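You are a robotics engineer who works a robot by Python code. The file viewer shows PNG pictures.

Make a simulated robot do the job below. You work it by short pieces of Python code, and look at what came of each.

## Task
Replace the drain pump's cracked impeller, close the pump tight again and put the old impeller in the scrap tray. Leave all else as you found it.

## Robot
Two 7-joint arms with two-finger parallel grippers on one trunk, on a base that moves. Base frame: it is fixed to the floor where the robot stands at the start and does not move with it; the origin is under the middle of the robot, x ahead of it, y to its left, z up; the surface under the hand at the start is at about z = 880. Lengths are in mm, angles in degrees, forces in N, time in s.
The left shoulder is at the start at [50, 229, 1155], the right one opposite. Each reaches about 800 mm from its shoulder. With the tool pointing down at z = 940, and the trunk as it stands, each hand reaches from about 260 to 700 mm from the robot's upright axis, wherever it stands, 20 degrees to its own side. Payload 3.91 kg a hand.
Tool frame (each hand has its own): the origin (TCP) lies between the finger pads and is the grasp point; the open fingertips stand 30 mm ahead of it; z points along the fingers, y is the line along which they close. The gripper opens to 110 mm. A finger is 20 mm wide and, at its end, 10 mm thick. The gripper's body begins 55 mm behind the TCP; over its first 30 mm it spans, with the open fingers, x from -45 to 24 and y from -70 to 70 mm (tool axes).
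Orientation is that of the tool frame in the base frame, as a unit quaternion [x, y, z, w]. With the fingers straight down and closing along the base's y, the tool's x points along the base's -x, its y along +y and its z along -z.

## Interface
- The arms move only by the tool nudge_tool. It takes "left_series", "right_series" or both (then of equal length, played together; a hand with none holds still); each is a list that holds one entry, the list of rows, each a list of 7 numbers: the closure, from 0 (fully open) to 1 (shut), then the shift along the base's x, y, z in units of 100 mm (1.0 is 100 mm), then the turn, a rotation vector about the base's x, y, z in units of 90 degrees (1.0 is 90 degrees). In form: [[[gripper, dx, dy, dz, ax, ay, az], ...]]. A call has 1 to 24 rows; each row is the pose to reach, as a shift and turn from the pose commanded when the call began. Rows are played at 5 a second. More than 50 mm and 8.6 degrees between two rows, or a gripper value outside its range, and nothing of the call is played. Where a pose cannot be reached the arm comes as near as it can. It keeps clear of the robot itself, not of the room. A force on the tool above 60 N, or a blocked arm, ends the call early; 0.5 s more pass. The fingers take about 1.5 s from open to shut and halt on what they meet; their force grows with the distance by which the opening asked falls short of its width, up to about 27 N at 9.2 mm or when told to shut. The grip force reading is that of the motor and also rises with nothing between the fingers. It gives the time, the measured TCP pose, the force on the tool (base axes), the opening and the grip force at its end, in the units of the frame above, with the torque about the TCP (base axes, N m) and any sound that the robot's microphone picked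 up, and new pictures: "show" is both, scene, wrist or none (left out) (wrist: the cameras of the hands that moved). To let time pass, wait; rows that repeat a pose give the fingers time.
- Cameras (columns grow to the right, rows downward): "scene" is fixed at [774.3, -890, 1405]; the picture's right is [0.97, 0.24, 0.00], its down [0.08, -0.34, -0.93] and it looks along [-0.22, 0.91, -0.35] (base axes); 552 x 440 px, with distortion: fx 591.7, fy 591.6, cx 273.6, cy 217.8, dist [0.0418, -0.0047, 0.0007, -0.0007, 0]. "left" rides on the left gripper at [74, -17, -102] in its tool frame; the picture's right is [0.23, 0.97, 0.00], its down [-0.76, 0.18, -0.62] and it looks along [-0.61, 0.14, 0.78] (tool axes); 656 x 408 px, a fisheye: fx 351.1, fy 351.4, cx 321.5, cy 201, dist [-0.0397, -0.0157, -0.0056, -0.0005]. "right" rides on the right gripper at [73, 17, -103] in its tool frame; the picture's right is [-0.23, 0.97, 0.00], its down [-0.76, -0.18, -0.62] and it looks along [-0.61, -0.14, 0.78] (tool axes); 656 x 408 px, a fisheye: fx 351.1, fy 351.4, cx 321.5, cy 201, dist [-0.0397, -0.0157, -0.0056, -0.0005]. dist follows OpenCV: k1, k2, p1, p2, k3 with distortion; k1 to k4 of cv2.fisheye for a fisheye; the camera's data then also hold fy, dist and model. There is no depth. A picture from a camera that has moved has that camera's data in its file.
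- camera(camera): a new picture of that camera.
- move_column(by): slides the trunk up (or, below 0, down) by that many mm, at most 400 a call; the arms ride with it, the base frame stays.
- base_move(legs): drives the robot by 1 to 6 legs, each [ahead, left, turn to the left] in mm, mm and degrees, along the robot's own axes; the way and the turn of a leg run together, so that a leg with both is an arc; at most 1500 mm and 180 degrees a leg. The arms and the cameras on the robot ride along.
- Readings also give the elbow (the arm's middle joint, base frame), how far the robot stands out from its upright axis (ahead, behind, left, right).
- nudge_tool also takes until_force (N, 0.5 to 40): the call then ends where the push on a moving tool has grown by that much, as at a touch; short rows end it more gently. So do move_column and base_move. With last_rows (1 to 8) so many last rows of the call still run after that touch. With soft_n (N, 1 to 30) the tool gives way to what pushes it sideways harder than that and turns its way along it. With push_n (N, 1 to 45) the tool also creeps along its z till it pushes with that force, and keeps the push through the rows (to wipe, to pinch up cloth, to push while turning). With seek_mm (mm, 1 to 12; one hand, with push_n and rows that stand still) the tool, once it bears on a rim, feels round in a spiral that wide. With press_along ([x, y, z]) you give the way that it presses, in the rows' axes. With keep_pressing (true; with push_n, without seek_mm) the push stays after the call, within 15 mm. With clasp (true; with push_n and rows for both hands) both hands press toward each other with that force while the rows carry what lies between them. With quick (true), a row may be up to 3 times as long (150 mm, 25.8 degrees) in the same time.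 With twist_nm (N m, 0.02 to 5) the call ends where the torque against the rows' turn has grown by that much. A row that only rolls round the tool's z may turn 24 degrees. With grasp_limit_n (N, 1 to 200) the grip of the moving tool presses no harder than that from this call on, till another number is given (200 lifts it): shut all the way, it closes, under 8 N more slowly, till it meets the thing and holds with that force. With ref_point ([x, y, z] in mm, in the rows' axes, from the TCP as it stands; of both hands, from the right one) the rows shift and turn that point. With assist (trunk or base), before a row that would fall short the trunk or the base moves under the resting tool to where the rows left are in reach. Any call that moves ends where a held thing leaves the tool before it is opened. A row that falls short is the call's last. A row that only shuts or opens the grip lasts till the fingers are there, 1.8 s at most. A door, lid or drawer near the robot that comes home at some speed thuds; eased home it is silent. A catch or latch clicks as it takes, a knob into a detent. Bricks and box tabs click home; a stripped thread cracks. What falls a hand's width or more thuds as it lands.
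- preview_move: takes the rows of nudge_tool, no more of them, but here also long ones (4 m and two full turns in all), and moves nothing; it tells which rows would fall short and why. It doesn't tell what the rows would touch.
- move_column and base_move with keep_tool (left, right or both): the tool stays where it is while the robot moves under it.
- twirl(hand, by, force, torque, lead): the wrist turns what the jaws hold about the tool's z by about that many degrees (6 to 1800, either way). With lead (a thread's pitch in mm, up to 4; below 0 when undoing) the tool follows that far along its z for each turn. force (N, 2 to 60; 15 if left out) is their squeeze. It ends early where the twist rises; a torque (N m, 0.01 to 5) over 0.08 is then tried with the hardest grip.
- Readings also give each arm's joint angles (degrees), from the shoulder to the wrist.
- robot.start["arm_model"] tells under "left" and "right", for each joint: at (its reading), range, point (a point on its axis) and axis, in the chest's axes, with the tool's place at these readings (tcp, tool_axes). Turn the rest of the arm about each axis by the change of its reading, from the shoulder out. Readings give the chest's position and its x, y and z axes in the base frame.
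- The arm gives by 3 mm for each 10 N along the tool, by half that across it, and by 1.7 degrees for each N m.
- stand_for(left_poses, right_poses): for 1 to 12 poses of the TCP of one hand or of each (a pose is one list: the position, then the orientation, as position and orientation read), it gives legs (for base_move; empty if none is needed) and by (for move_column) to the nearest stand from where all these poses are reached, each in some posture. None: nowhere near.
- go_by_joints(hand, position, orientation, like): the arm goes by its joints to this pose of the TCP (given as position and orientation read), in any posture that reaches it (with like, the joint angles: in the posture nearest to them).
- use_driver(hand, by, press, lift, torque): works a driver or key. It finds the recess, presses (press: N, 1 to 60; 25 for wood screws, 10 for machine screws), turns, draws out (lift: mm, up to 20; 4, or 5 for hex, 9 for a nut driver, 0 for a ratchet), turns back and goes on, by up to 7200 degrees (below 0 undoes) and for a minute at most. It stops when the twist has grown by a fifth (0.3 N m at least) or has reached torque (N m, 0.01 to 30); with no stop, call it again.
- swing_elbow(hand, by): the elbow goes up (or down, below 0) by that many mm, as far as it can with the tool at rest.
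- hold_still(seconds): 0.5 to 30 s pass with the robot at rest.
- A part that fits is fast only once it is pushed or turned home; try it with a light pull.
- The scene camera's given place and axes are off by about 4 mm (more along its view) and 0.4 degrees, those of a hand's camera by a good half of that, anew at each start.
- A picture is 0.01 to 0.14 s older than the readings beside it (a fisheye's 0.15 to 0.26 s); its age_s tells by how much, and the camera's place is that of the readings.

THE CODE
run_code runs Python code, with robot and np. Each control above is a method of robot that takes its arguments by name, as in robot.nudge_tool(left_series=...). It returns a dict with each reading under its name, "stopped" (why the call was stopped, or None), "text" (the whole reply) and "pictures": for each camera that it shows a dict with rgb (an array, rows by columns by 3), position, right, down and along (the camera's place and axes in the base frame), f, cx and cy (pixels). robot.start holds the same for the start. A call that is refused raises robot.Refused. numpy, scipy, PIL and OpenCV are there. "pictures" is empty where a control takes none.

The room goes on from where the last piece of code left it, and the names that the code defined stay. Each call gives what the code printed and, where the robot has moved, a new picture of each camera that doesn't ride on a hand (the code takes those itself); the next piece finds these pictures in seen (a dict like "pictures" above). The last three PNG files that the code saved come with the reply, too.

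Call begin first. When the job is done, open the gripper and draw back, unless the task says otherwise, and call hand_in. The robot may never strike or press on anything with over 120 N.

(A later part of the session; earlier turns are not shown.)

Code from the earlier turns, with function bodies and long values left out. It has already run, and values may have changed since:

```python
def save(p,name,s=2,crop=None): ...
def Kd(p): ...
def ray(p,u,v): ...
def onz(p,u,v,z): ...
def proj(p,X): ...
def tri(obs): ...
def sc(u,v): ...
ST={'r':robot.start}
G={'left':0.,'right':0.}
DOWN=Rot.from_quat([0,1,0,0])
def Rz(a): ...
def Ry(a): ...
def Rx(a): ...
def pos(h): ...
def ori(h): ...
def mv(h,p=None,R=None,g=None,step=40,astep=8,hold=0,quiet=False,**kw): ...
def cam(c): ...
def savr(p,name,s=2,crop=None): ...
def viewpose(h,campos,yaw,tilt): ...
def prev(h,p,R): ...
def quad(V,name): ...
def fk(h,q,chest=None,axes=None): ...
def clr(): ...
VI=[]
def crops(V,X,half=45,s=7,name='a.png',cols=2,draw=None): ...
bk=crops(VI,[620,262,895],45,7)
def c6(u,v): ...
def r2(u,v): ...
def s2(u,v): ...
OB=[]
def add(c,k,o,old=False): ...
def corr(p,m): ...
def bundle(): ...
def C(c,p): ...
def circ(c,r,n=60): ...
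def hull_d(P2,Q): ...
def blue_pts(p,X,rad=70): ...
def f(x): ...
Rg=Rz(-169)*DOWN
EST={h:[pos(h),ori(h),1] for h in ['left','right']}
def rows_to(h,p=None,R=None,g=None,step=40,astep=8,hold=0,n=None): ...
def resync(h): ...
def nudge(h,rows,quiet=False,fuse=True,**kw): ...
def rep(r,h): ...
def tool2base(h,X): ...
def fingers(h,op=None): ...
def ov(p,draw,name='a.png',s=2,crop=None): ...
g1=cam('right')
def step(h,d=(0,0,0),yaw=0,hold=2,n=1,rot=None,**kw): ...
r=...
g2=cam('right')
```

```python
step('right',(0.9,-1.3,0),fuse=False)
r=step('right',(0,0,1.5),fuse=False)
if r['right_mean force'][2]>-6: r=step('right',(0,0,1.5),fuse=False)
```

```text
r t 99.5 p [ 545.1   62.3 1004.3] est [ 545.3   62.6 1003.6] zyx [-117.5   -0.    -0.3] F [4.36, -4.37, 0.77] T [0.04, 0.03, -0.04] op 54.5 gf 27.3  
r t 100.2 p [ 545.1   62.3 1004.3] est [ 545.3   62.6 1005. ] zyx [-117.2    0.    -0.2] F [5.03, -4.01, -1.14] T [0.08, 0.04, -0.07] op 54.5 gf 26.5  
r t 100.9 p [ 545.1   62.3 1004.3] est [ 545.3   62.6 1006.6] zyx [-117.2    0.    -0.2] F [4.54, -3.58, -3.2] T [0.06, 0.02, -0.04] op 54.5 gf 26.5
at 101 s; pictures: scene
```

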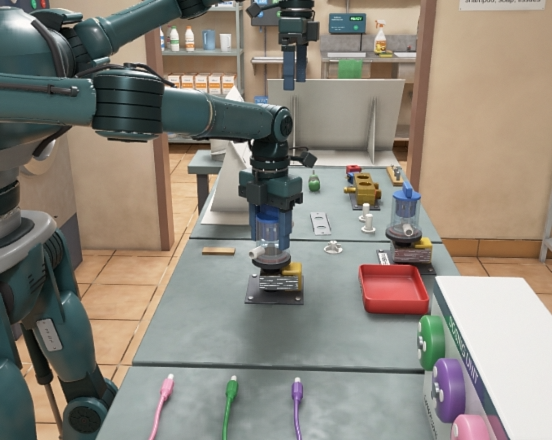

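```python
step('right',(1.5,-1.5,1.5),fuse=False)
for i in range(14):
    r=step('right',yaw=5,fuse=False,twist_nm=0.4)
    if r['stopped'] or abs(r['right_ft_torque'][2])>0.4 or r['right_position'][2]>1007: break
g2=cam('right'); save(g2,'a.png')
```

```text
r t 101.6 p [ 545.2   62.2 1004.3] est [ 546.8   61.1 1008. ] zyx [-117.2    0.1   -0.1] F [2.48, -0.34, -7.14] T [0.07, -0.02, -0.03] op 54.5 gf 27.0  
r t 102.3 p [ 545.4   62.1 1004.4] est [ 546.8   61.1 1008. ] zyx [-112.4    0.1   -0.1] F [3.15, -0.47, -7.92] T [0.06, -0.06, -0.06] op 54.5 gf 27.1  
r t 103.1 p [ 546.1   61.3 1004.9] est [ 546.8   61.1 1008. ] zyx [-107.4    0.1   -0.1] F [2.93, -0.16, -7.76] T [0.02, 0.07, -0.05] op 54.5 gf 27.0  
r t 103.8 p [ 546.4   61.2 1005. ] est [ 546.8   61.1 1008. ] zyx [-102.3    0.1   -0.1] F [3.32, -0.3, -8.29] T [0.07, 0.11, -0.04] op 54.5 gf 26.7  
r t 104.5 p [ 546.6   61.2 1005.1] est [ 546.8   61.1 1008. ] zyx [-97.6   0.1  -0.1] F [3.1, -0.75, -6.67] T [0.08, 0.01, -0.03] op 54.5 gf 26.8  
r t 105.2 p [ 546.5   61.1 1003.9] est [ 546.8   61.1 1008. ] zyx [-92.6   0.2  -0.2] F [4.91, 0.77, -6.36] T [0.04, 0.18, 0.04] op 54.5 gf 27.0  
r t 105.9 p [ 546.8   61.1 1004. ] est [ 546.8   61.1 1008. ] zyx [-87.7   0.1  -0.1] F [5.47, 0.59, -6.69] T [0.02, 0.02, -0.05] op 54.5 gf 26.6  
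r t 106.6 p [ 547.    61.2 1004.1] est [ 546.8   61.1 1008. ] zyx [-82.3   0.1  -0.1] F [3.11, -2.27, -5.93] T [0.07, 0.43, -0.01] op 54.5 gf 26.9  
r t 107.3 p [ 547.9   62.1 1005.3] est [ 546.8   61.1 1008. ] zyx [-77.5   0.1  -0.2] F [3.63, -1.85, -6.37] T [-0.07, 0.34, 0.04] op 54.5 gf 26.6  
r t 108.0 p [ 548.1   62.2 1005.4] est [ 546.8   61.1 1008. ] zyx [-72.6  -0.   -0.2] F [5.1, 0.81, -6.43] T [0.27, -0.42, -0.02] op 54.5 gf 27.4  
r t 108.7 p [ 548.3   62.2 1005.5] est [ 546.8   61.1 1008. ] zyx [-67.3   0.1  -0.1] F [4.95, 0.66, -6.42] T [0.17, -0.48, -0.06] op 54.5 gf 27.1  
r t 109.4 p [ 548.9   61.2 1004.5] est [ 546.8   61.1 1008. ] zyx [-62.4   0.1  -0.2] F [5.51, 0.61, -6.43] T [0.37, -0.64, -0.04] op 54.5 gf 27.0  
r t 110.1 p [ 549.1   61.4 1004.5] est [ 546.8   61.1 1008. ] zyx [-57.4   0.1  -0.2] F [5.15, 0.03, -5.05] T [0.14, -0.49, -0.06] op 54.5 gf 27.0  
r t 110.9 p [ 549.3   61.5 1004.6] est [ 546.8   61.1 1008. ] zyx [-52.5  -0.1  -0.1] F [6.57, 1.14, -6.71] T [-0.03, 0.07, -0.07] op 54.5 gf 27.0  
r t 111.6 p [ 549.1   63.2 1005.9] est [ 546.8   61.1 1008. ] zyx [-47.6  -0.1  -0.2] F [7.46, 1.42, -7.04] T [-0.05, -0.01, 0.02] op 54.5 gf 26.9
at 112 s; pictures: scene, a.png
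```

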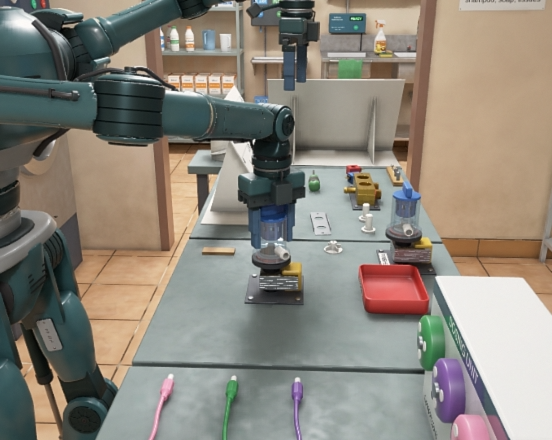

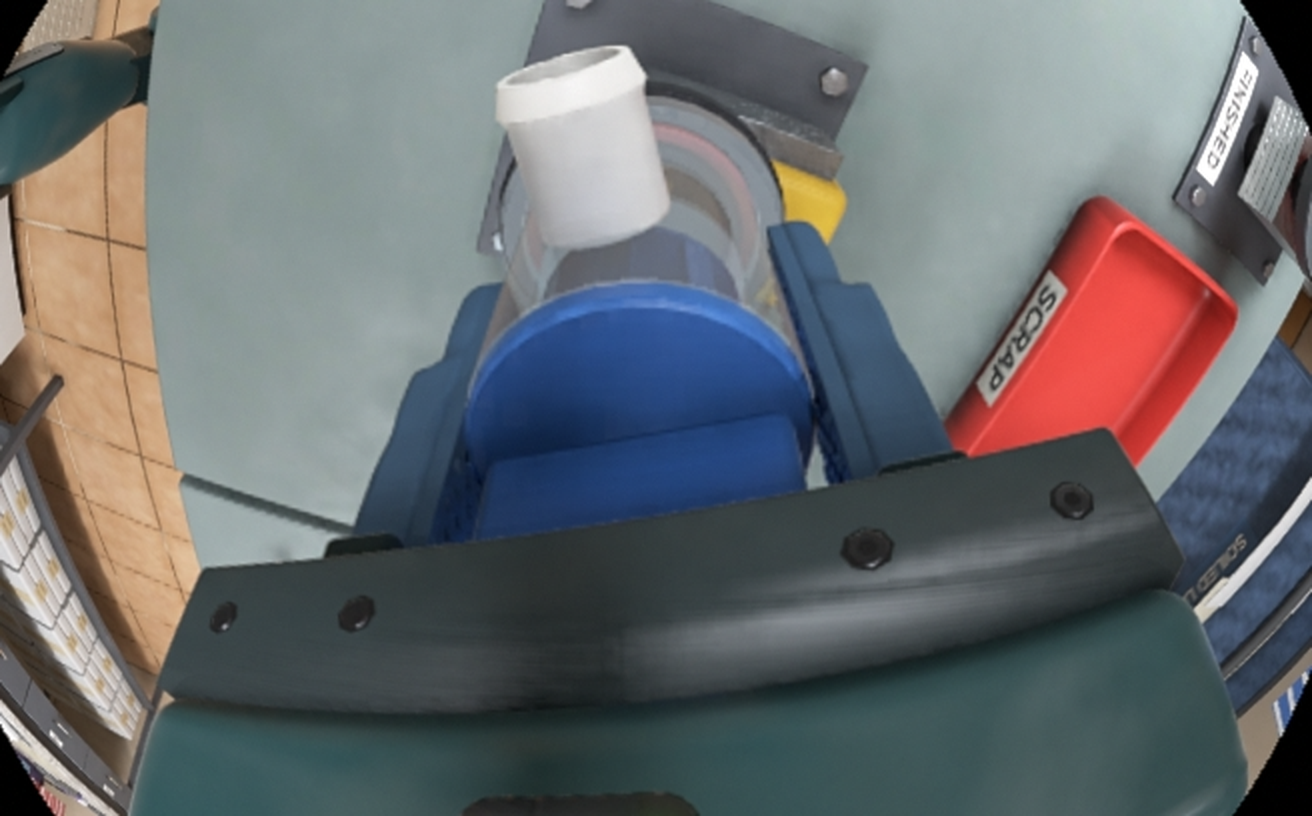

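```python
AXR=np.array([547.2,63.9])
def arc(yaw,z,a=3.0): 
    return np.r_[AXR+Rz(yaw).apply([a,0,0])[:2],z],Rz(yaw)*DOWN
YAW=-47.0; Z=1008.5
mv('right',*arc(YAW,Z),hold=2,fuse=False)
for i in range(12):
    YAW+=7.5; Z+=0.08
    r=mv('right',*arc(YAW,Z),hold=2,fuse=False,twist_nm=0.4)
    if r['stopped'] or abs(r['right_ft_torque'][2])>0.4 or r['right_mean force'][2]>-2.5: break
g2=cam('right'); save(g2,'a.png'); print(r['text'])
```

```text
r t 112.3 p [ 549.1   63.3 1005.9] est [ 549.2   61.7 1008.5] zyx [-47.   0.  -0.] F [1.68, -2.08, -6.83] T [0.02, -0.03, 0.0] op 54.5 gf 27.0  
r t 113.0 p [ 549.4   63.6 1006. ] est [ 549.5   62.  1008.6] zyx [-39.6  -0.1  -0.1] F [0.64, -2.36, -7.42] T [0.02, -0.06, -0.04] op 54.5 gf 27.1  
r t 113.7 p [ 548.    62.6 1006.1] est [ 549.7   62.3 1008.7] zyx [-32.2   0.   -0.1] F [1.11, -2.4, -7.25] T [-0.02, -0.05, -0.05] op 54.5 gf 27.3  
r t 114.4 p [ 548.2   63.  1006.2] est [ 549.9   62.7 1008.7] zyx [-24.7   0.   -0.1] F [2.11, -1.89, -7.79] T [0.05, -0.09, -0.03] op 54.5 gf 27.2  
r t 115.1 p [ 550.1   62.5 1006. ] est [ 550.1   63.  1008.8] zyx [-16.9  -0.1  -0.1] F [2.71, -1.5, -8.01] T [0.01, 0.0, -0.08] op 54.5 gf 26.9  
r t 115.8 p [ 550.2   62.9 1006.1] est [ 550.2   63.4 1008.9] zyx [-9.6  0.  -0.1] F [2.88, -2.79, -7.12] T [0.08, -0.01, -0.05] op 54.5 gf 27.1  
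r t 116.5 p [ 548.6   63.8 1006.5] est [ 550.2   63.8 1009. ] zyx [-2.2 -0.1 -0. ] F [2.45, -3.03, -7.41] T [0.0, -0.05, 0.0] op 54.5 gf 26.5  
r t 117.2 p [ 548.6   64.2 1006.6] est [ 550.2   64.2 1009.1] zyx [ 5.5  0.  -0. ] F [2.47, -2.96, -7.36] T [0.06, -0.01, -0.05] op 54.5 gf 26.6  
r t 118.2 p [ 549.7   65.3 1009.8] est [ 550.1   64.6 1009.1] zyx [12.9 -0.2  0.1] F [0.49, -0.37, -1.53] T [0.02, -0.01, -0.01] op 54.5 gf 27.4  
time: 118.2
left_position: [537.6, 309.8, 1249.0]
left_orientation: [0.001, 1.0, -0.004, -0.001]
left_wrist_force: [-1.2, 0.8, 0.3]
left_mean force: [-0.49, -0.2, -0.2]
left_ft_torque: [-0.03, -0.02, -0.02]
left_opening: 110.1
left_grasp_force: 0.1
left_joint angles: [119.4, 43.2, -106.1, 78.9, -69.8, 98.4, -150.8]
left_elbow: [271.1, 437.9, 1387.3]
right_position: [549.7, 65.3, 1009.8]
right_orientation: [-0.112, 0.994, 0.001, 0.002]
right_wrist_force: [-0.6, 0.0, -1.6]
right_mean force: [0.49, -0.37, -1.53]
right_ft_torque: [0.02, -0.01, -0.01]
right_opening: 54.5
right_grasp_force: 27.4
right_joint angles: [87.7, 2.9, -101.6, 67.5, -87.7, 78.3, -123.3]
right_elbow: [428.9, -204.1, 1260.6]
right joints allow a turn about the tool's z of: [300.0, -40.0]
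trunk travel left (down, up): [-495.0, 8.0]
robot x, y, heading: [47.7, -6.8, 4.9]
stands out: [564.0, 295.0, 496.0, 295.0]
chest position: [47.9, -10.1, 1274.9]
chest axes: [[0.9962, 0.087, -0.0001], [-0.087, 0.9962, 0.0], [0.0001, 0.0, 1.0]]
at 118 s; pictures: scene, a.png
```

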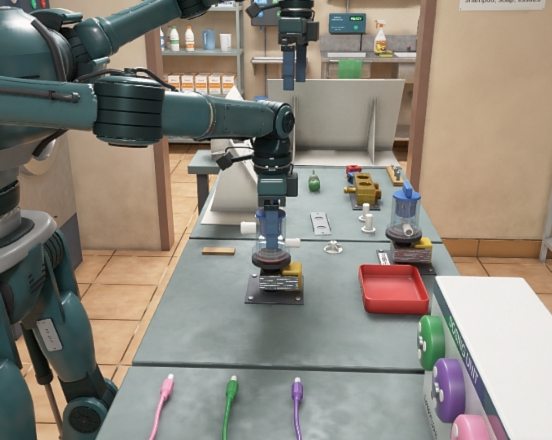

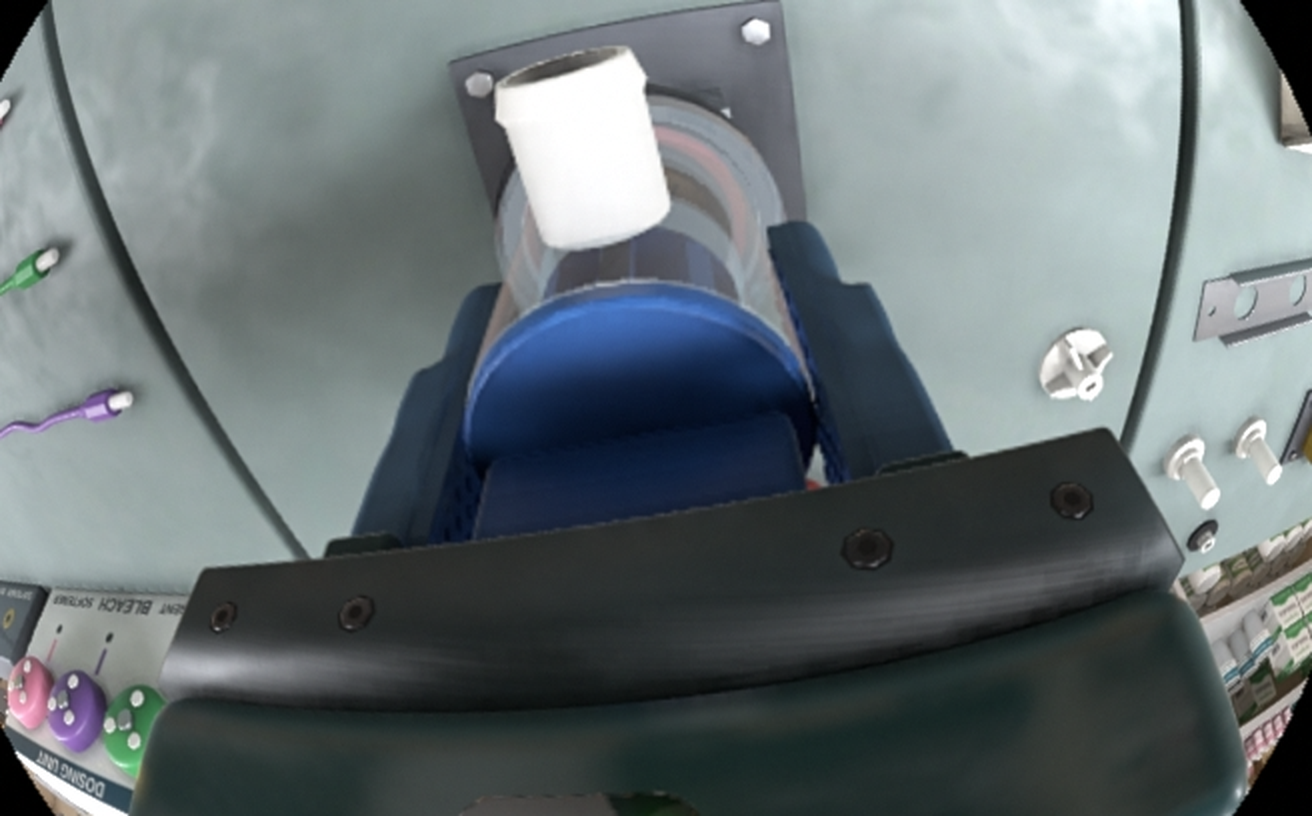

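```python
FREE=[EST['right'][0].copy(),EST['right'][1],pos('right')]; gfree=g2
r=step('right',(0,0,12),n=4,fuse=False,until_force=5)
if not r['stopped']: r=step('right',(0,0,50),n=5,fuse=False,until_force=5)
g3=cam('right'); save(g3,'a.png'); save(cam('scene'),'s.png',5,(215,130,335,310))
```

```text
r t 119.5 p [ 547.7   65.5 1021.8] est [ 550.1   64.6 1021.1] zyx [12.7 -0.2  0. ] F [0.16, 0.31, -1.15] T [0.0, 0.0, -0.02] op 54.5 gf 27.1  
r t 122.1 p [ 548.2   66.2 1071.1] est [ 550.1   64.6 1071.1] zyx [12.7 -0.2  0. ] F [0.17, 0.24, -1.5] T [-0.02, -0.02, 0.02] op 54.5 gf 26.8
at 122 s; pictures: scene, a.png, s.png
```

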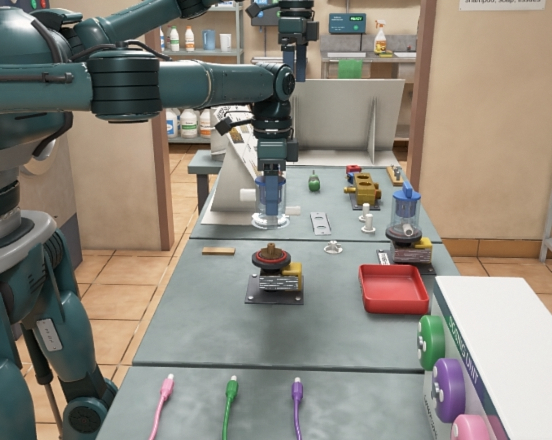

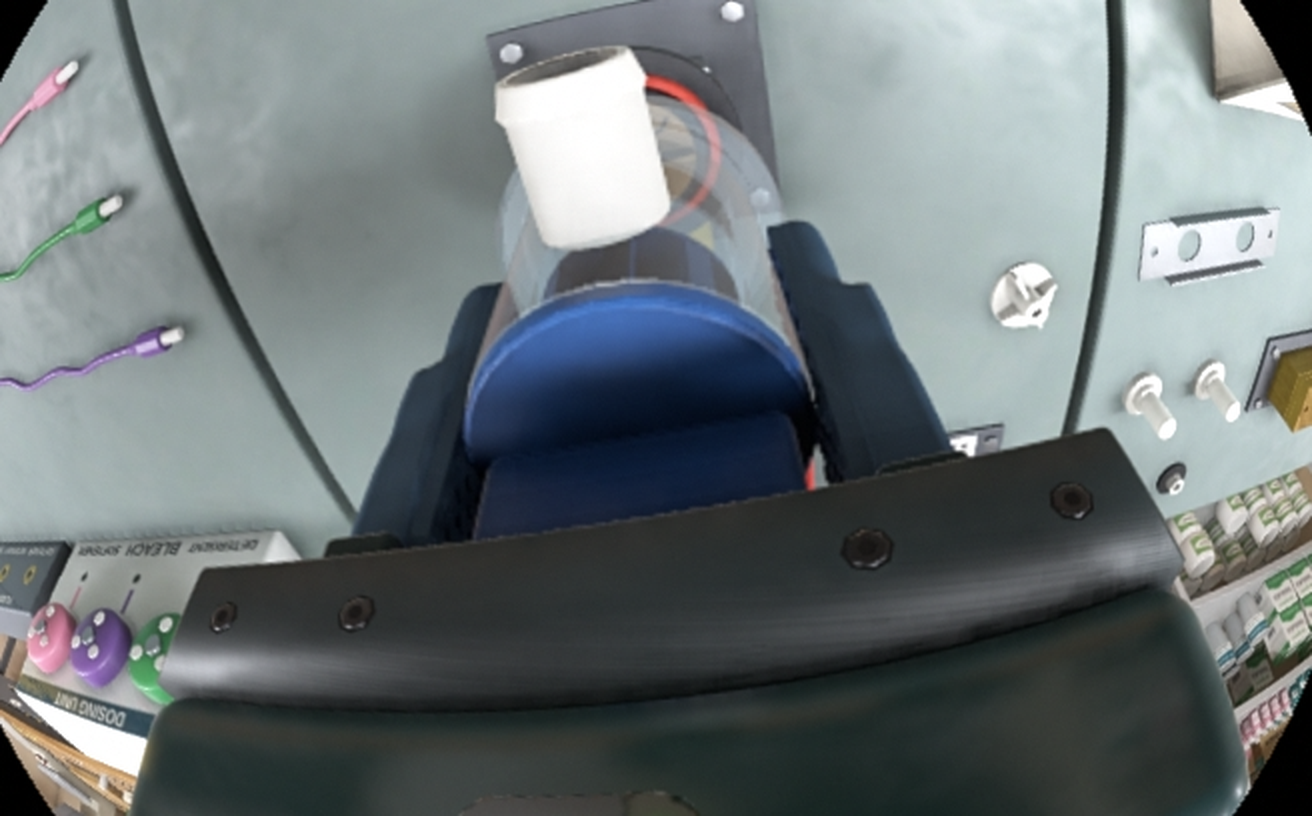

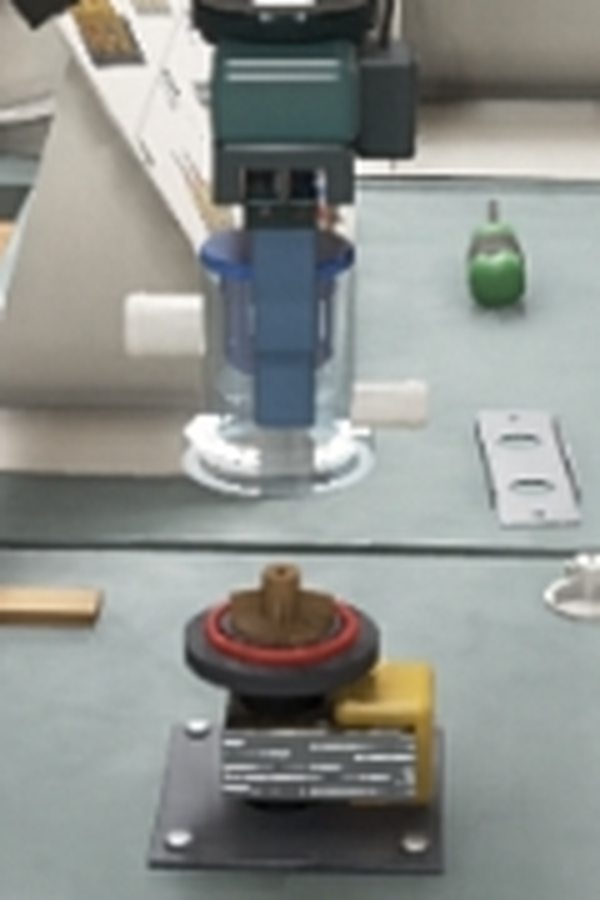

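```python
mv('right',[470,-200,1075],step=25,hold=1,fuse=False)
resync('left')
mv('left',[540,120,1150],DOWN); clr()
VO=[]
for yaw in [0,60,120,180]:
    R=Rz(yaw)*DOWN
    p=np.array([546,64,1030.])+Rz(yaw).apply([-10,0,0])
    mv('left',p,R,hold=3)
    VO.append(cam('left'))
    if clr()<90: break
bk5=crops([C('left',p) for p in VO],[546,64,962],70,4,'a.png')
```

```text
r t 125.1 p [ 465.5 -198.5 1076.1] est [ 470. -200. 1075.] zyx [12.7 -0.2  0. ] F [0.5, 0.0, -1.3] T [-0.02, -0.01, -0.04] op 54.5 gf 26.9  
l t 126.8 p [ 539.1  120.5 1153.1] est [ 539.6  120.2 1151.6] zyx [ 0.1 -0.1  0.3] F [0.0, 0.0, 0.6] T [-0.04, 0.01, -0.01] op 110.1 gf 0.1  
  elbow [344.3, 346.3, 1367.6] q [109.3, 22.9, -105.6, 85.0, -71.9, 84.2, -126.2] poster clr 198
l t 128.4 p [ 535.3   63.5 1031.8] est [ 535.8   63.8 1030.6] zyx [ 0.  -0.1  0.3] F [0.41, 0.02, -0.4] T [0.02, 0.02, -0.01] op 110.1 gf 0.0  
  elbow [377.6, 302.9, 1308.5] q [97.7, 13.5, -111.0, 82.1, -79.9, 72.4, -119.3] poster clr 157
l t 130.7 p [ 540.9   55.6 1031.9] est [ 541.    55.4 1030.5] zyx [60.  -0.1  0.1] F [-0.02, 0.03, 0.14] T [-0.02, -0.02, 0.0] op 110.1 gf 0.1  
  elbow [379.8, 288.2, 1320.8] q [99.7, 10.5, -114.8, 79.2, -75.7, 69.8, -61.0] poster clr 169
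l t 133.0 p [ 551.    56.5 1031. ] est [ 551.    55.6 1030.2] zyx [119.8   0.    0.2] F [-0.07, 0.13, 0.23] T [0.01, -0.02, 0.02] op 110.1 gf 0.0  
  elbow [378.8, 278.0, 1333.5] q [101.9, 8.2, -119.2, 76.2, -70.8, 67.1, -3.9] poster clr 181
l t 135.3 p [ 557.    63.  1029.1] est [ 556.2   63.8 1029.8] zyx [-179.8    0.1    0.1] F [-0.08, 0.07, -0.12] T [0.0, 0.05, 0.0] op 110.1 gf 0.0  
  elbow [377.1, 270.0, 1345.1] q [105.3, 6.8, -125.3, 75.2, -64.1, 63.6, 52.6] poster clr 193
at 135 s; pictures: scene, a.png
```

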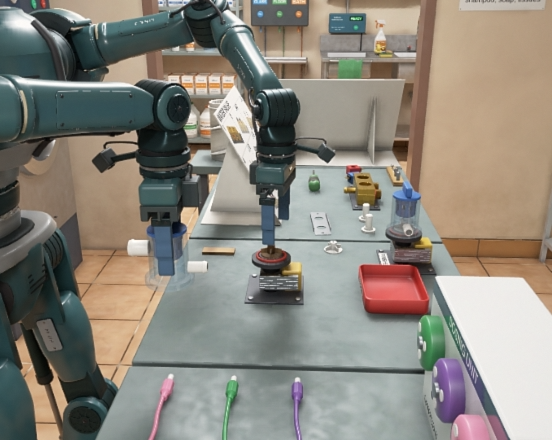

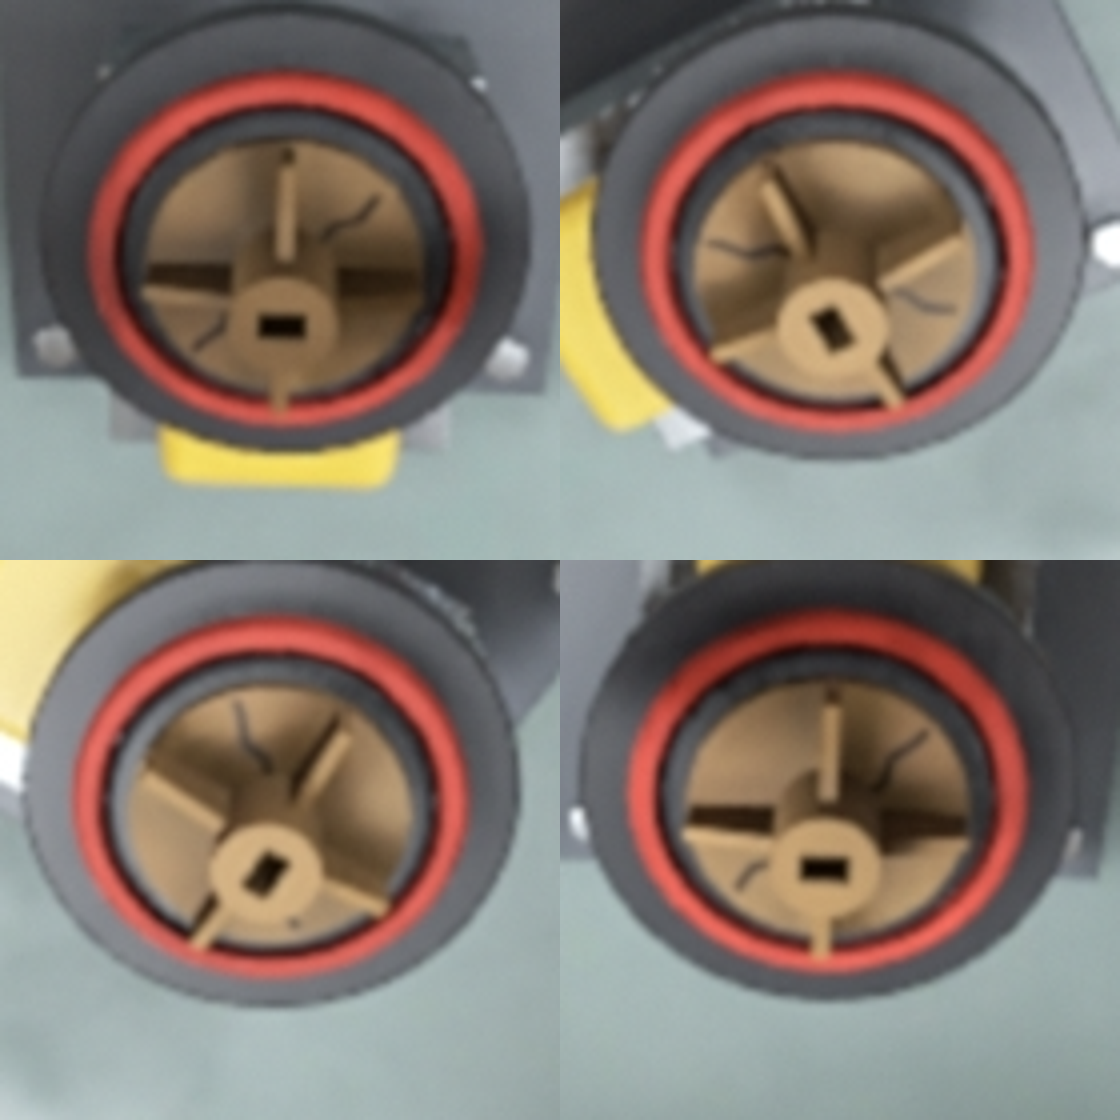

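```python
for i,(u,v) in enumerate([(282,326),(832,329),(266,874),(825,869)]):
    o=bk5(u,v); add('left','O',(VO[i],o[1],o[2]))
MT,PT=bundle()
print('nominal',tri([(o[2],o[3],o[4]) for o in OB if o[1]=='O']))
mv('left',[546,64,1030],Rz(101)*DOWN,g=1.0,hold=8)
mv('left',[546,64,1015],hold=1,until_force=2,step=3)
lc=cam('left')
r=mv('left',[546,64,990],until_force=2,step=1.5)
r=robot.hold_still(seconds=.5); ST['r']=r; rep(r,'left')
lt=cam('left'); save(lt,'a.png',4,(180,60,460,280))
```

```text
L [ 2.22  3.88  3.17  0.07 -0.25  0.27] R [ 1.46  0.07  1.76  0.03 -0.3   0.05] off [0.05 0.3 ]
B [634.31 269.07 898.48]
O [547.28  65.2  972.92]
S1 [519.98  13.47 883.54]
S2 [503.21 103.17 886.09]
S3 [586.47 117.82 885.38]
S4 [603.35  29.68 885.34]
[[-0.4, 1.0], [-0.1, 1.3], [-0.5, 1.3], [1.2, -0.2], [0.6, 0.5], [1.9, -0.4], [-0.4, -0.3], [-0.7, -0.9], [-0.1, -0.8], [-0.4, -0.2], [-0.3, -0.3], [-0.9, -0.3], [-0.1, 0.1], [-0.5, -0.0], [0.7, 0.0], [1.0, -0.1], [0.1, -0.6], [0.3, -0.4], [0.2, -0.9], [1.1, 0.2], [0.8, -0.8], [1.2, 0.3], [-0.3, 1.7], [-0.0, 2.6], [-0.6, 0.4], [-1.2, 0.4], [1.0, -0.7], [0.1, -0.2], [-1.3, -0.1], [-2.1, -0.6], [-1.0, 0.2], [-0.2, 0.4], [-0.3, -1.4], [-0.4, 0.1], [-0.2, 0.1], [-1.2, -0.7], [0.3, 1.4], [2.2, 0.1], [1.0, -0.1], [-0.4, -0.5], [-0.2, 0.7], [1.1, -0.0]]
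nominal (array([548.25,  65.38, 963.71]), [2.44, 0.89, 0.96, 2.58])
l t 139.0 p [ 546.6   63.2 1029.3] est [ 546.1   63.9 1029.9] zyx [100.7  -0.2   0.1] F [0.21, -0.04, 0.04] T [-0.01, 0.0, -0.02] op 0.2 gf 15.1  
l t 140.5 p [ 546.8   64.  1014.4] est [ 546.1   64.  1014.9] zyx [100.7  -0.2   0.1] F [-0.2, -0.9, 0.0] T [-0.03, -0.03, -0.02] op 0.2 gf 15.2  
l t 143.1 p [ 544.6   63.2 1002.3] est [ 544.6   63.2 1002.3] zyx [100.7  -0.1   0.2] F [0.5, -0.8, 0.7] T [-0.01, 0.01, 0.0] op 0.2 gf 15.4 stopped in row 10 (left hand): the force on the tool changed by as much as was asked; the commanded pose now lies on the row's line, as far along as the tool got ["stopped in row 10 (left hand): the force on the tool changed by as much as was asked; the commanded pose now lies on the row's line, as far along as the tool got"]
l t 143.6 p [ 544.6   63.2 1002.3] est [ 544.6   63.2 1002.3] zyx [100.7  -0.1   0.2] F [-0.18, -0.35, 0.07] T [-0.03, 0.02, 0.0] op 0.2 gf 15.5
at 144 s; pictures: scene, a.png
```

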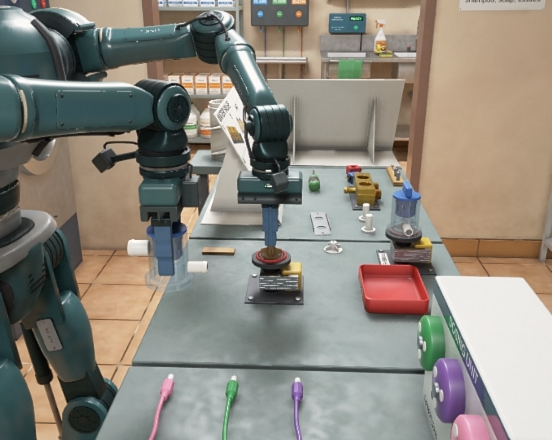

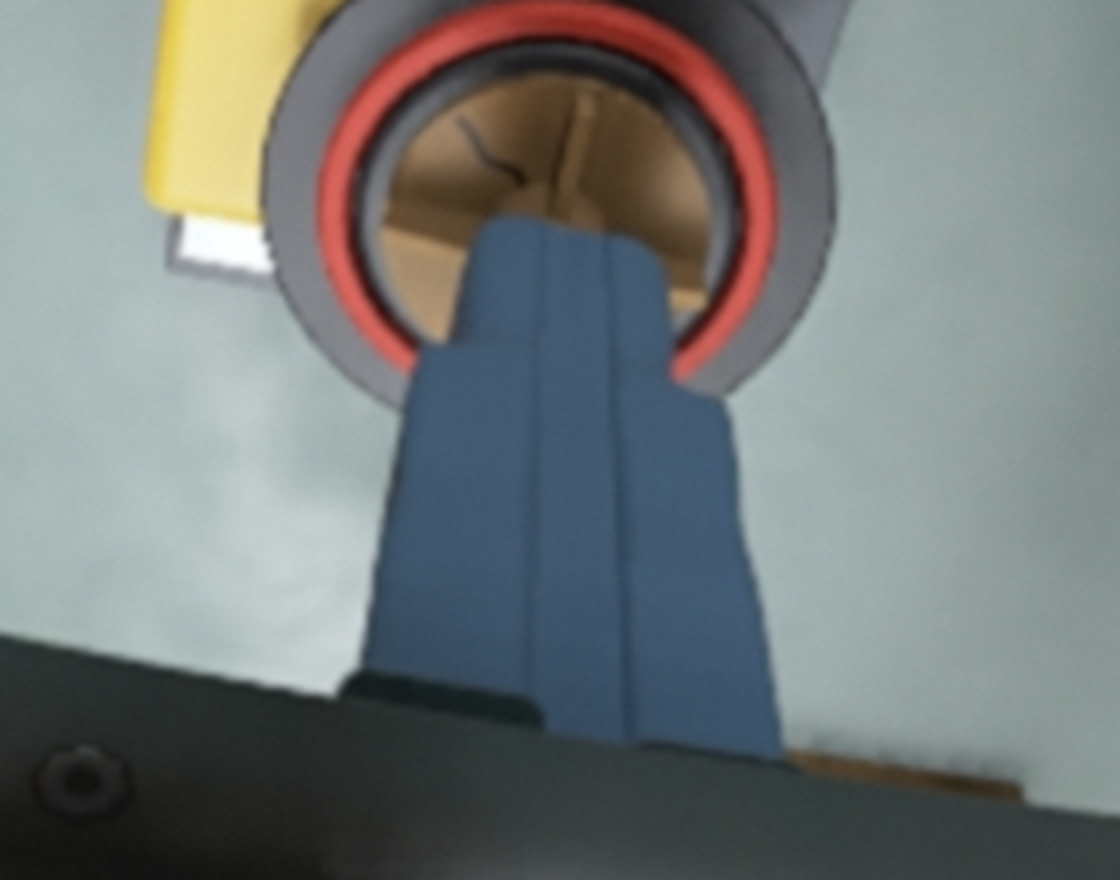

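```python
step('left',(0,0,-1.5),fuse=False); step('left',(0,0,-1.5),fuse=False)
ov(C('left',lt),[(fingers('left'),(255,255,0)),(circ([547.2,64.5,972.5],6.5,20),(0,255,0))],'b.png',s=4,crop=(180,60,460,280))
step('left',(0,0,30),n=2,fuse=False)
CO_=[C('left',p) for p in VO]
def tr5(L): 
    return tri([(CO_[int(v//560)*2+int(u//560)],*bk5(u,v)[1:]) for u,v in L])
print('vane -x tip',tr5([(287,166),(962,238),(386,911),(820,955)]))
print('vane +x tip',tr5([(279,408),(714,357),(146,772),(832,707)]))
print('vane -y tip',tr5([(145,290),(767,183),(347,735),(969,838)]))
print('vane +y tip',tr5([(897,406),(197,947),(686,833)]))
print('crack end',tr5([(379,198),(956,311),(741,889)]))
O=PT['O']
crops(CO_,[546,64,962],70,4,'a.png',draw=[(circ(O,6.5,20),(0,255,0)),(circ([O[0],O[1],953],18.5),(0,255,255)),(circ([O[0],O[1],950],35),(255,255,0))])
```

```text
l t 144.3 p [ 544.6   63.2 1002.3] est [ 544.6   63.2 1000.8] zyx [100.7  -0.2   0.1] F [-0.18, -0.03, 2.01] T [0.03, -0.01, -0.01] op 0.2 gf 15.3  
l t 145.0 p [ 544.6   63.2 1002.3] est [544.6  63.2 999.3] zyx [100.7  -0.2   0.1] F [-0.68, 0.78, 5.89] T [0.0, 0.02, 0.0] op 0.2 gf 15.0  
l t 145.9 p [ 546.9   64.8 1030.7] est [ 544.6   63.2 1029.3] zyx [100.7  -0.2   0.1] F [-0.03, 0.2, 0.28] T [-0.03, 0.0, -0.01] op 0.2 gf 15.7  
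vane -x tip (array([528.79,  61.94, 963.06]), [0.73, 0.36, 0.31, 0.71])
vane +x tip (array([565.57,  68.57, 962.99]), [0.64, 0.74, 0.67, 0.55])
vane -y tip (array([550.64,  46.85, 962.92]), [0.62, 0.52, 0.4, 0.59])
vane +y tip (array([543.82,  83.9 , 963.23]), [0.31, 0.49, 0.22])
crack end (array([533.12,  75.14, 956.7 ]), [0.36, 0.56, 0.29])
at 146 s; pictures: scene, b.png, a.png
```

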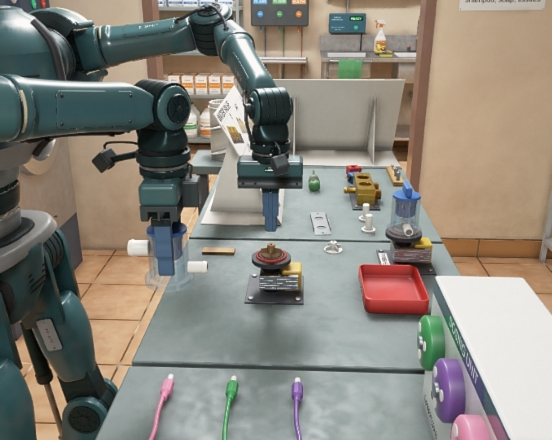

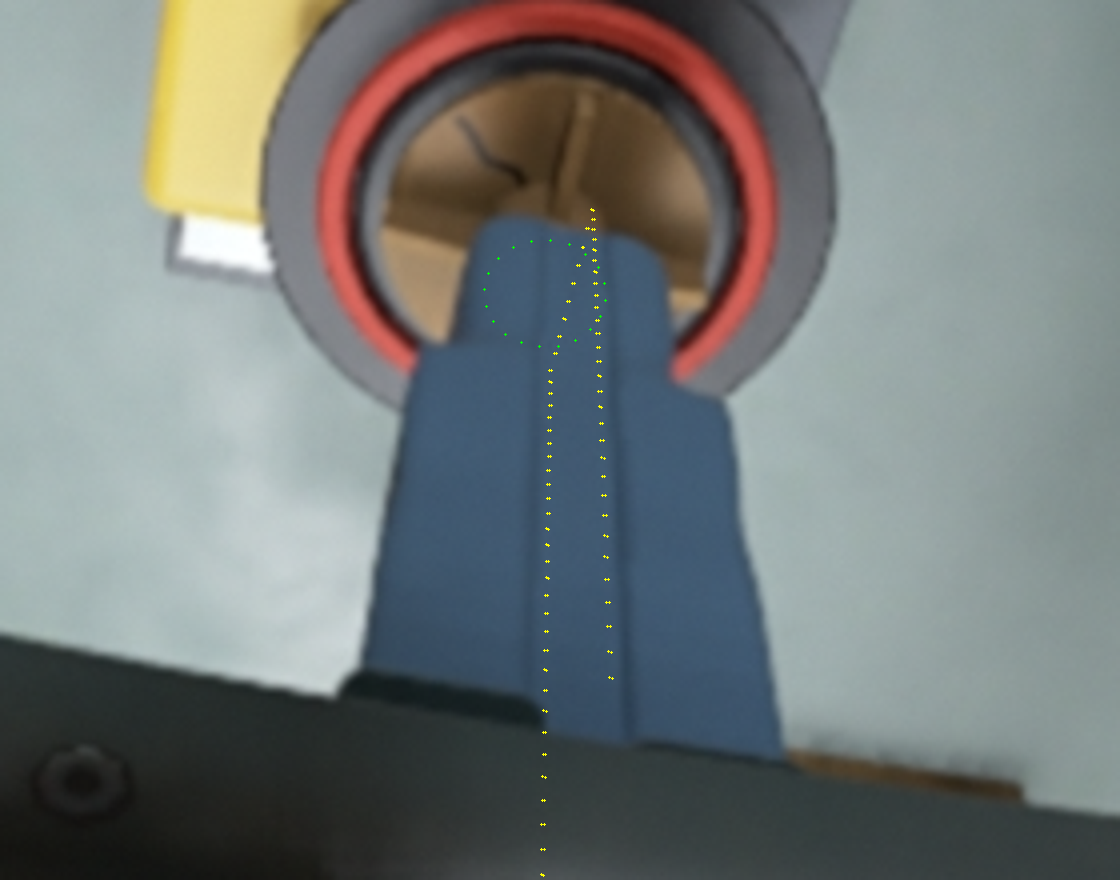

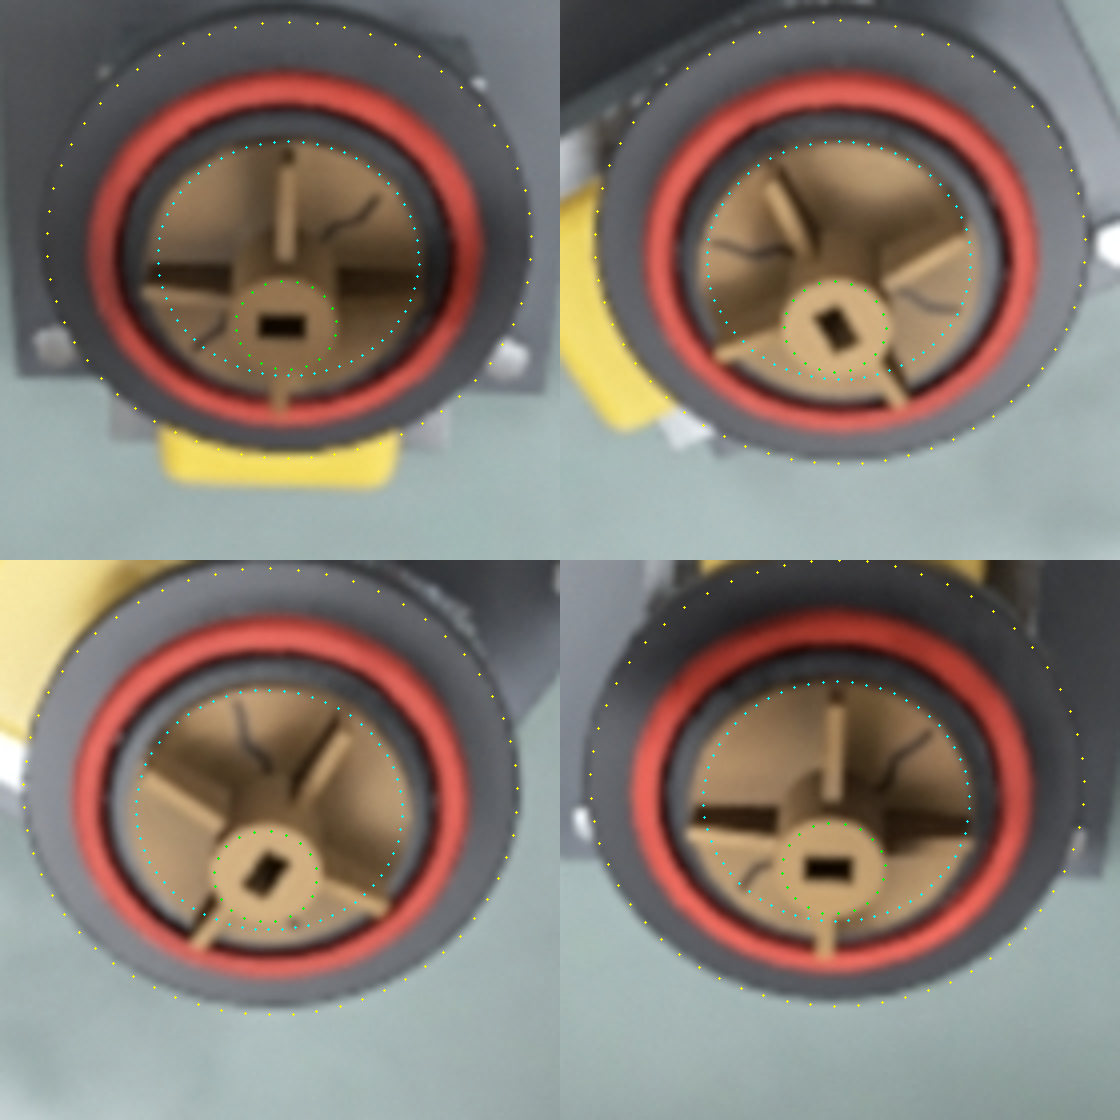

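```python
def on_r(p,u,v,c,r):
    zs=np.linspace(c[2]-25,c[2]+3,281); d=[abs(np.linalg.norm(onz(p,u,v,z)[:2]-c[:2])-r) for z in zs]
    for i in range(1,280):
        if d[i]<0.05 and d[i]<=d[i-1] and d[i]<=d[i+1]: print('  cand',onz(p,u,v,zs[i]))
on_r(CO_[0],*bk5(286,260)[1:],O,7.2); on_r(CO_[3],*bk5(830,800)[1:],O,7.2)
CI=[C('left',p) for p in VI[:4]]
def tr1(L): return tri([(CI[int(v//630)*2+int(u//630)],*bk(u,v)[1:]) for u,v in L])
a=tr1([(60,283),(812,436),(388,1084),(1172,948)]);print(a)
b=tr1([(362,214),(958,168),(263,835),(876,865)]);print(b)
c=tr1([(122,1190),(1080,1202)]);print(c)
d=tr1([(662,55),(800,1126)]);print(d)
B=PT['B']
for x in (a,b,c,d): v=x[0]-B; print(np.degrees(np.arctan2(v[1],v[0])),np.linalg.norm(v[:2]))
RI=Rz(100.3)*DOWN
mv('left',[547.2,64.8,1015],RI,g=0.78,hold=5)
o0=cam('left')
ov(C('left',o0),[(circ([547.2,64.8,972.5],7,20),(0,255,0))],'a.png',s=4,crop=(180,20,460,280))
```

```text
cand [540.27  63.64 968.02]
  cand [554.29  66.77 967.42]
(array([622.31, 282.88, 889.79]), [0.56, 0.03, 0.45, 0.17])
(array([620.48, 256.79, 889.25]), [0.36, 1.45, 1.21, 0.67])
(array([647.56, 281.34, 890.96]), [0.18, 0.18])
(array([646.17, 255.56, 888.6 ]), [0.43, 0.43])
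130.99237650777584 18.29483734776998
-138.39763346845547 18.49143963792279
42.800206613533724 18.06458539875768
-48.72159375901862 17.97626784205108
l t 147.2 p [ 550.1   64.3 1015.4] est [ 548.7   64.6 1015.2] zyx [100.5   0.1  -0.5] F [-0.2, 0.12, -0.35] T [0.02, -0.02, 0.0] op 23.8 gf 0.0
at 147 s; pictures: scene, a.png
```

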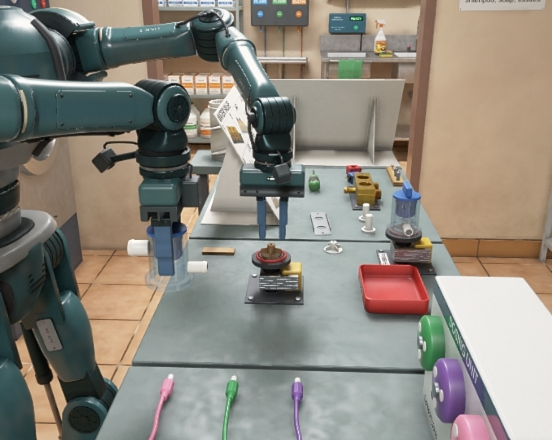

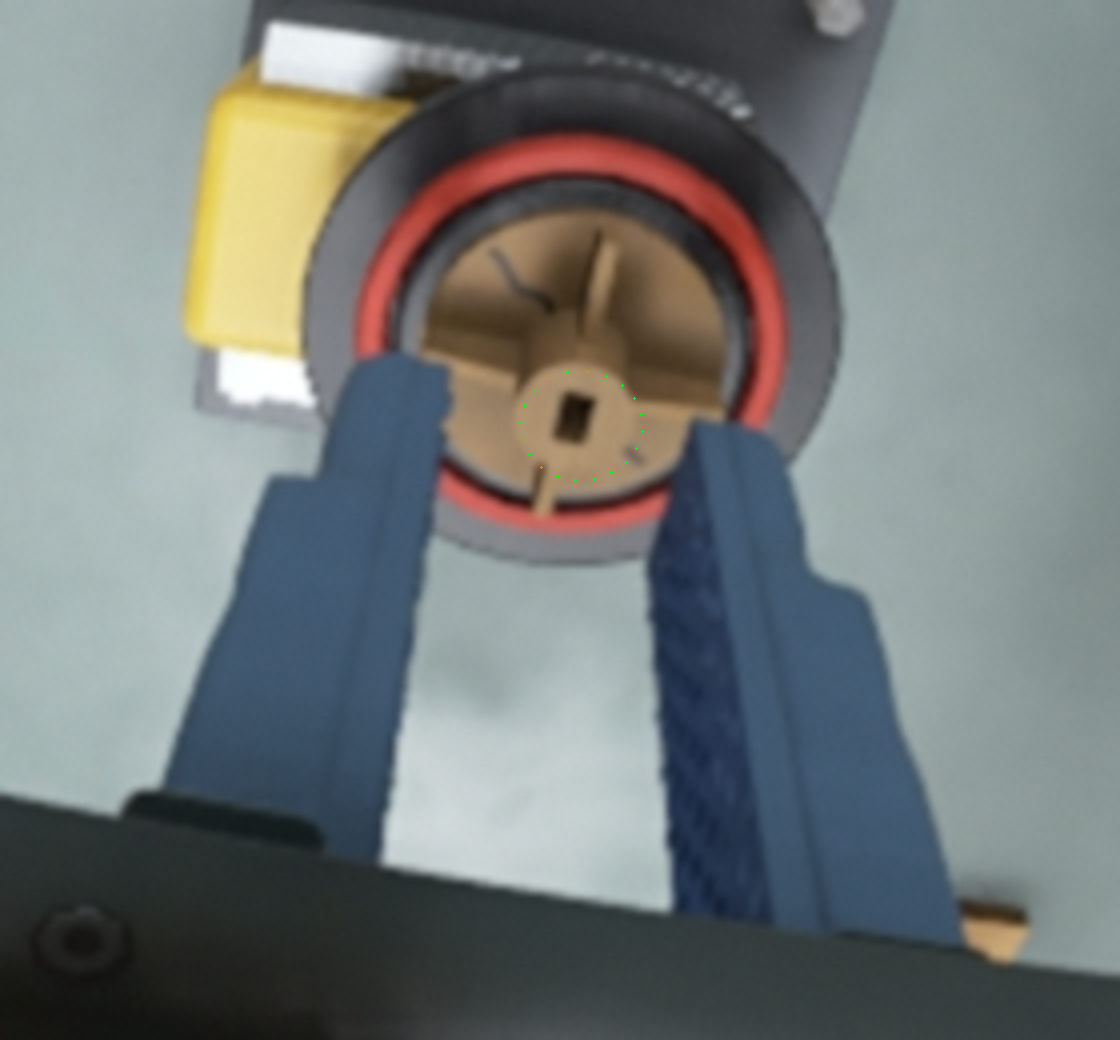

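```python
mv('left',[547.2,64.8,1004],RI,hold=2,step=5)
r=mv('left',[547.2,64.8,989],RI,until_force=2,step=1.2)
o1=cam('left')
ov(C('left',o1),[(circ([547.2,64.8,972.5],7,20),(0,255,0))],'a.png',s=4,crop=(180,20,460,280))
save(cam('scene'),'s.png',8,(235,200,315,300))
```

```text
l t 148.3 p [ 546.7   65.3 1005.8] est [ 547.    65.  1004.6] zyx [100.4  -0.1   0.1] F [0.17, -0.15, -0.59] T [-0.02, 0.01, 0.01] op 23.8 gf 0.2  
l t 151.0 p [548.3  64.6 996.5] est [548.3  64.6 996.5] zyx [100.4  -0.1   0.1] F [-1.3, 0.9, -0.1] T [-0.02, 0.0, -0.02] op 23.8 gf 0.4 stopped in row 11 (left hand): the force on the tool changed by as much as was asked; the commanded pose now lies on the row's line, as far along as the tool got ["stopped in row 11 (left hand): the force on the tool changed by as much as was asked; the commanded pose now lies on the row's line, as far along as the tool got"]
at 151 s; pictures: scene, a.png, s.png
```

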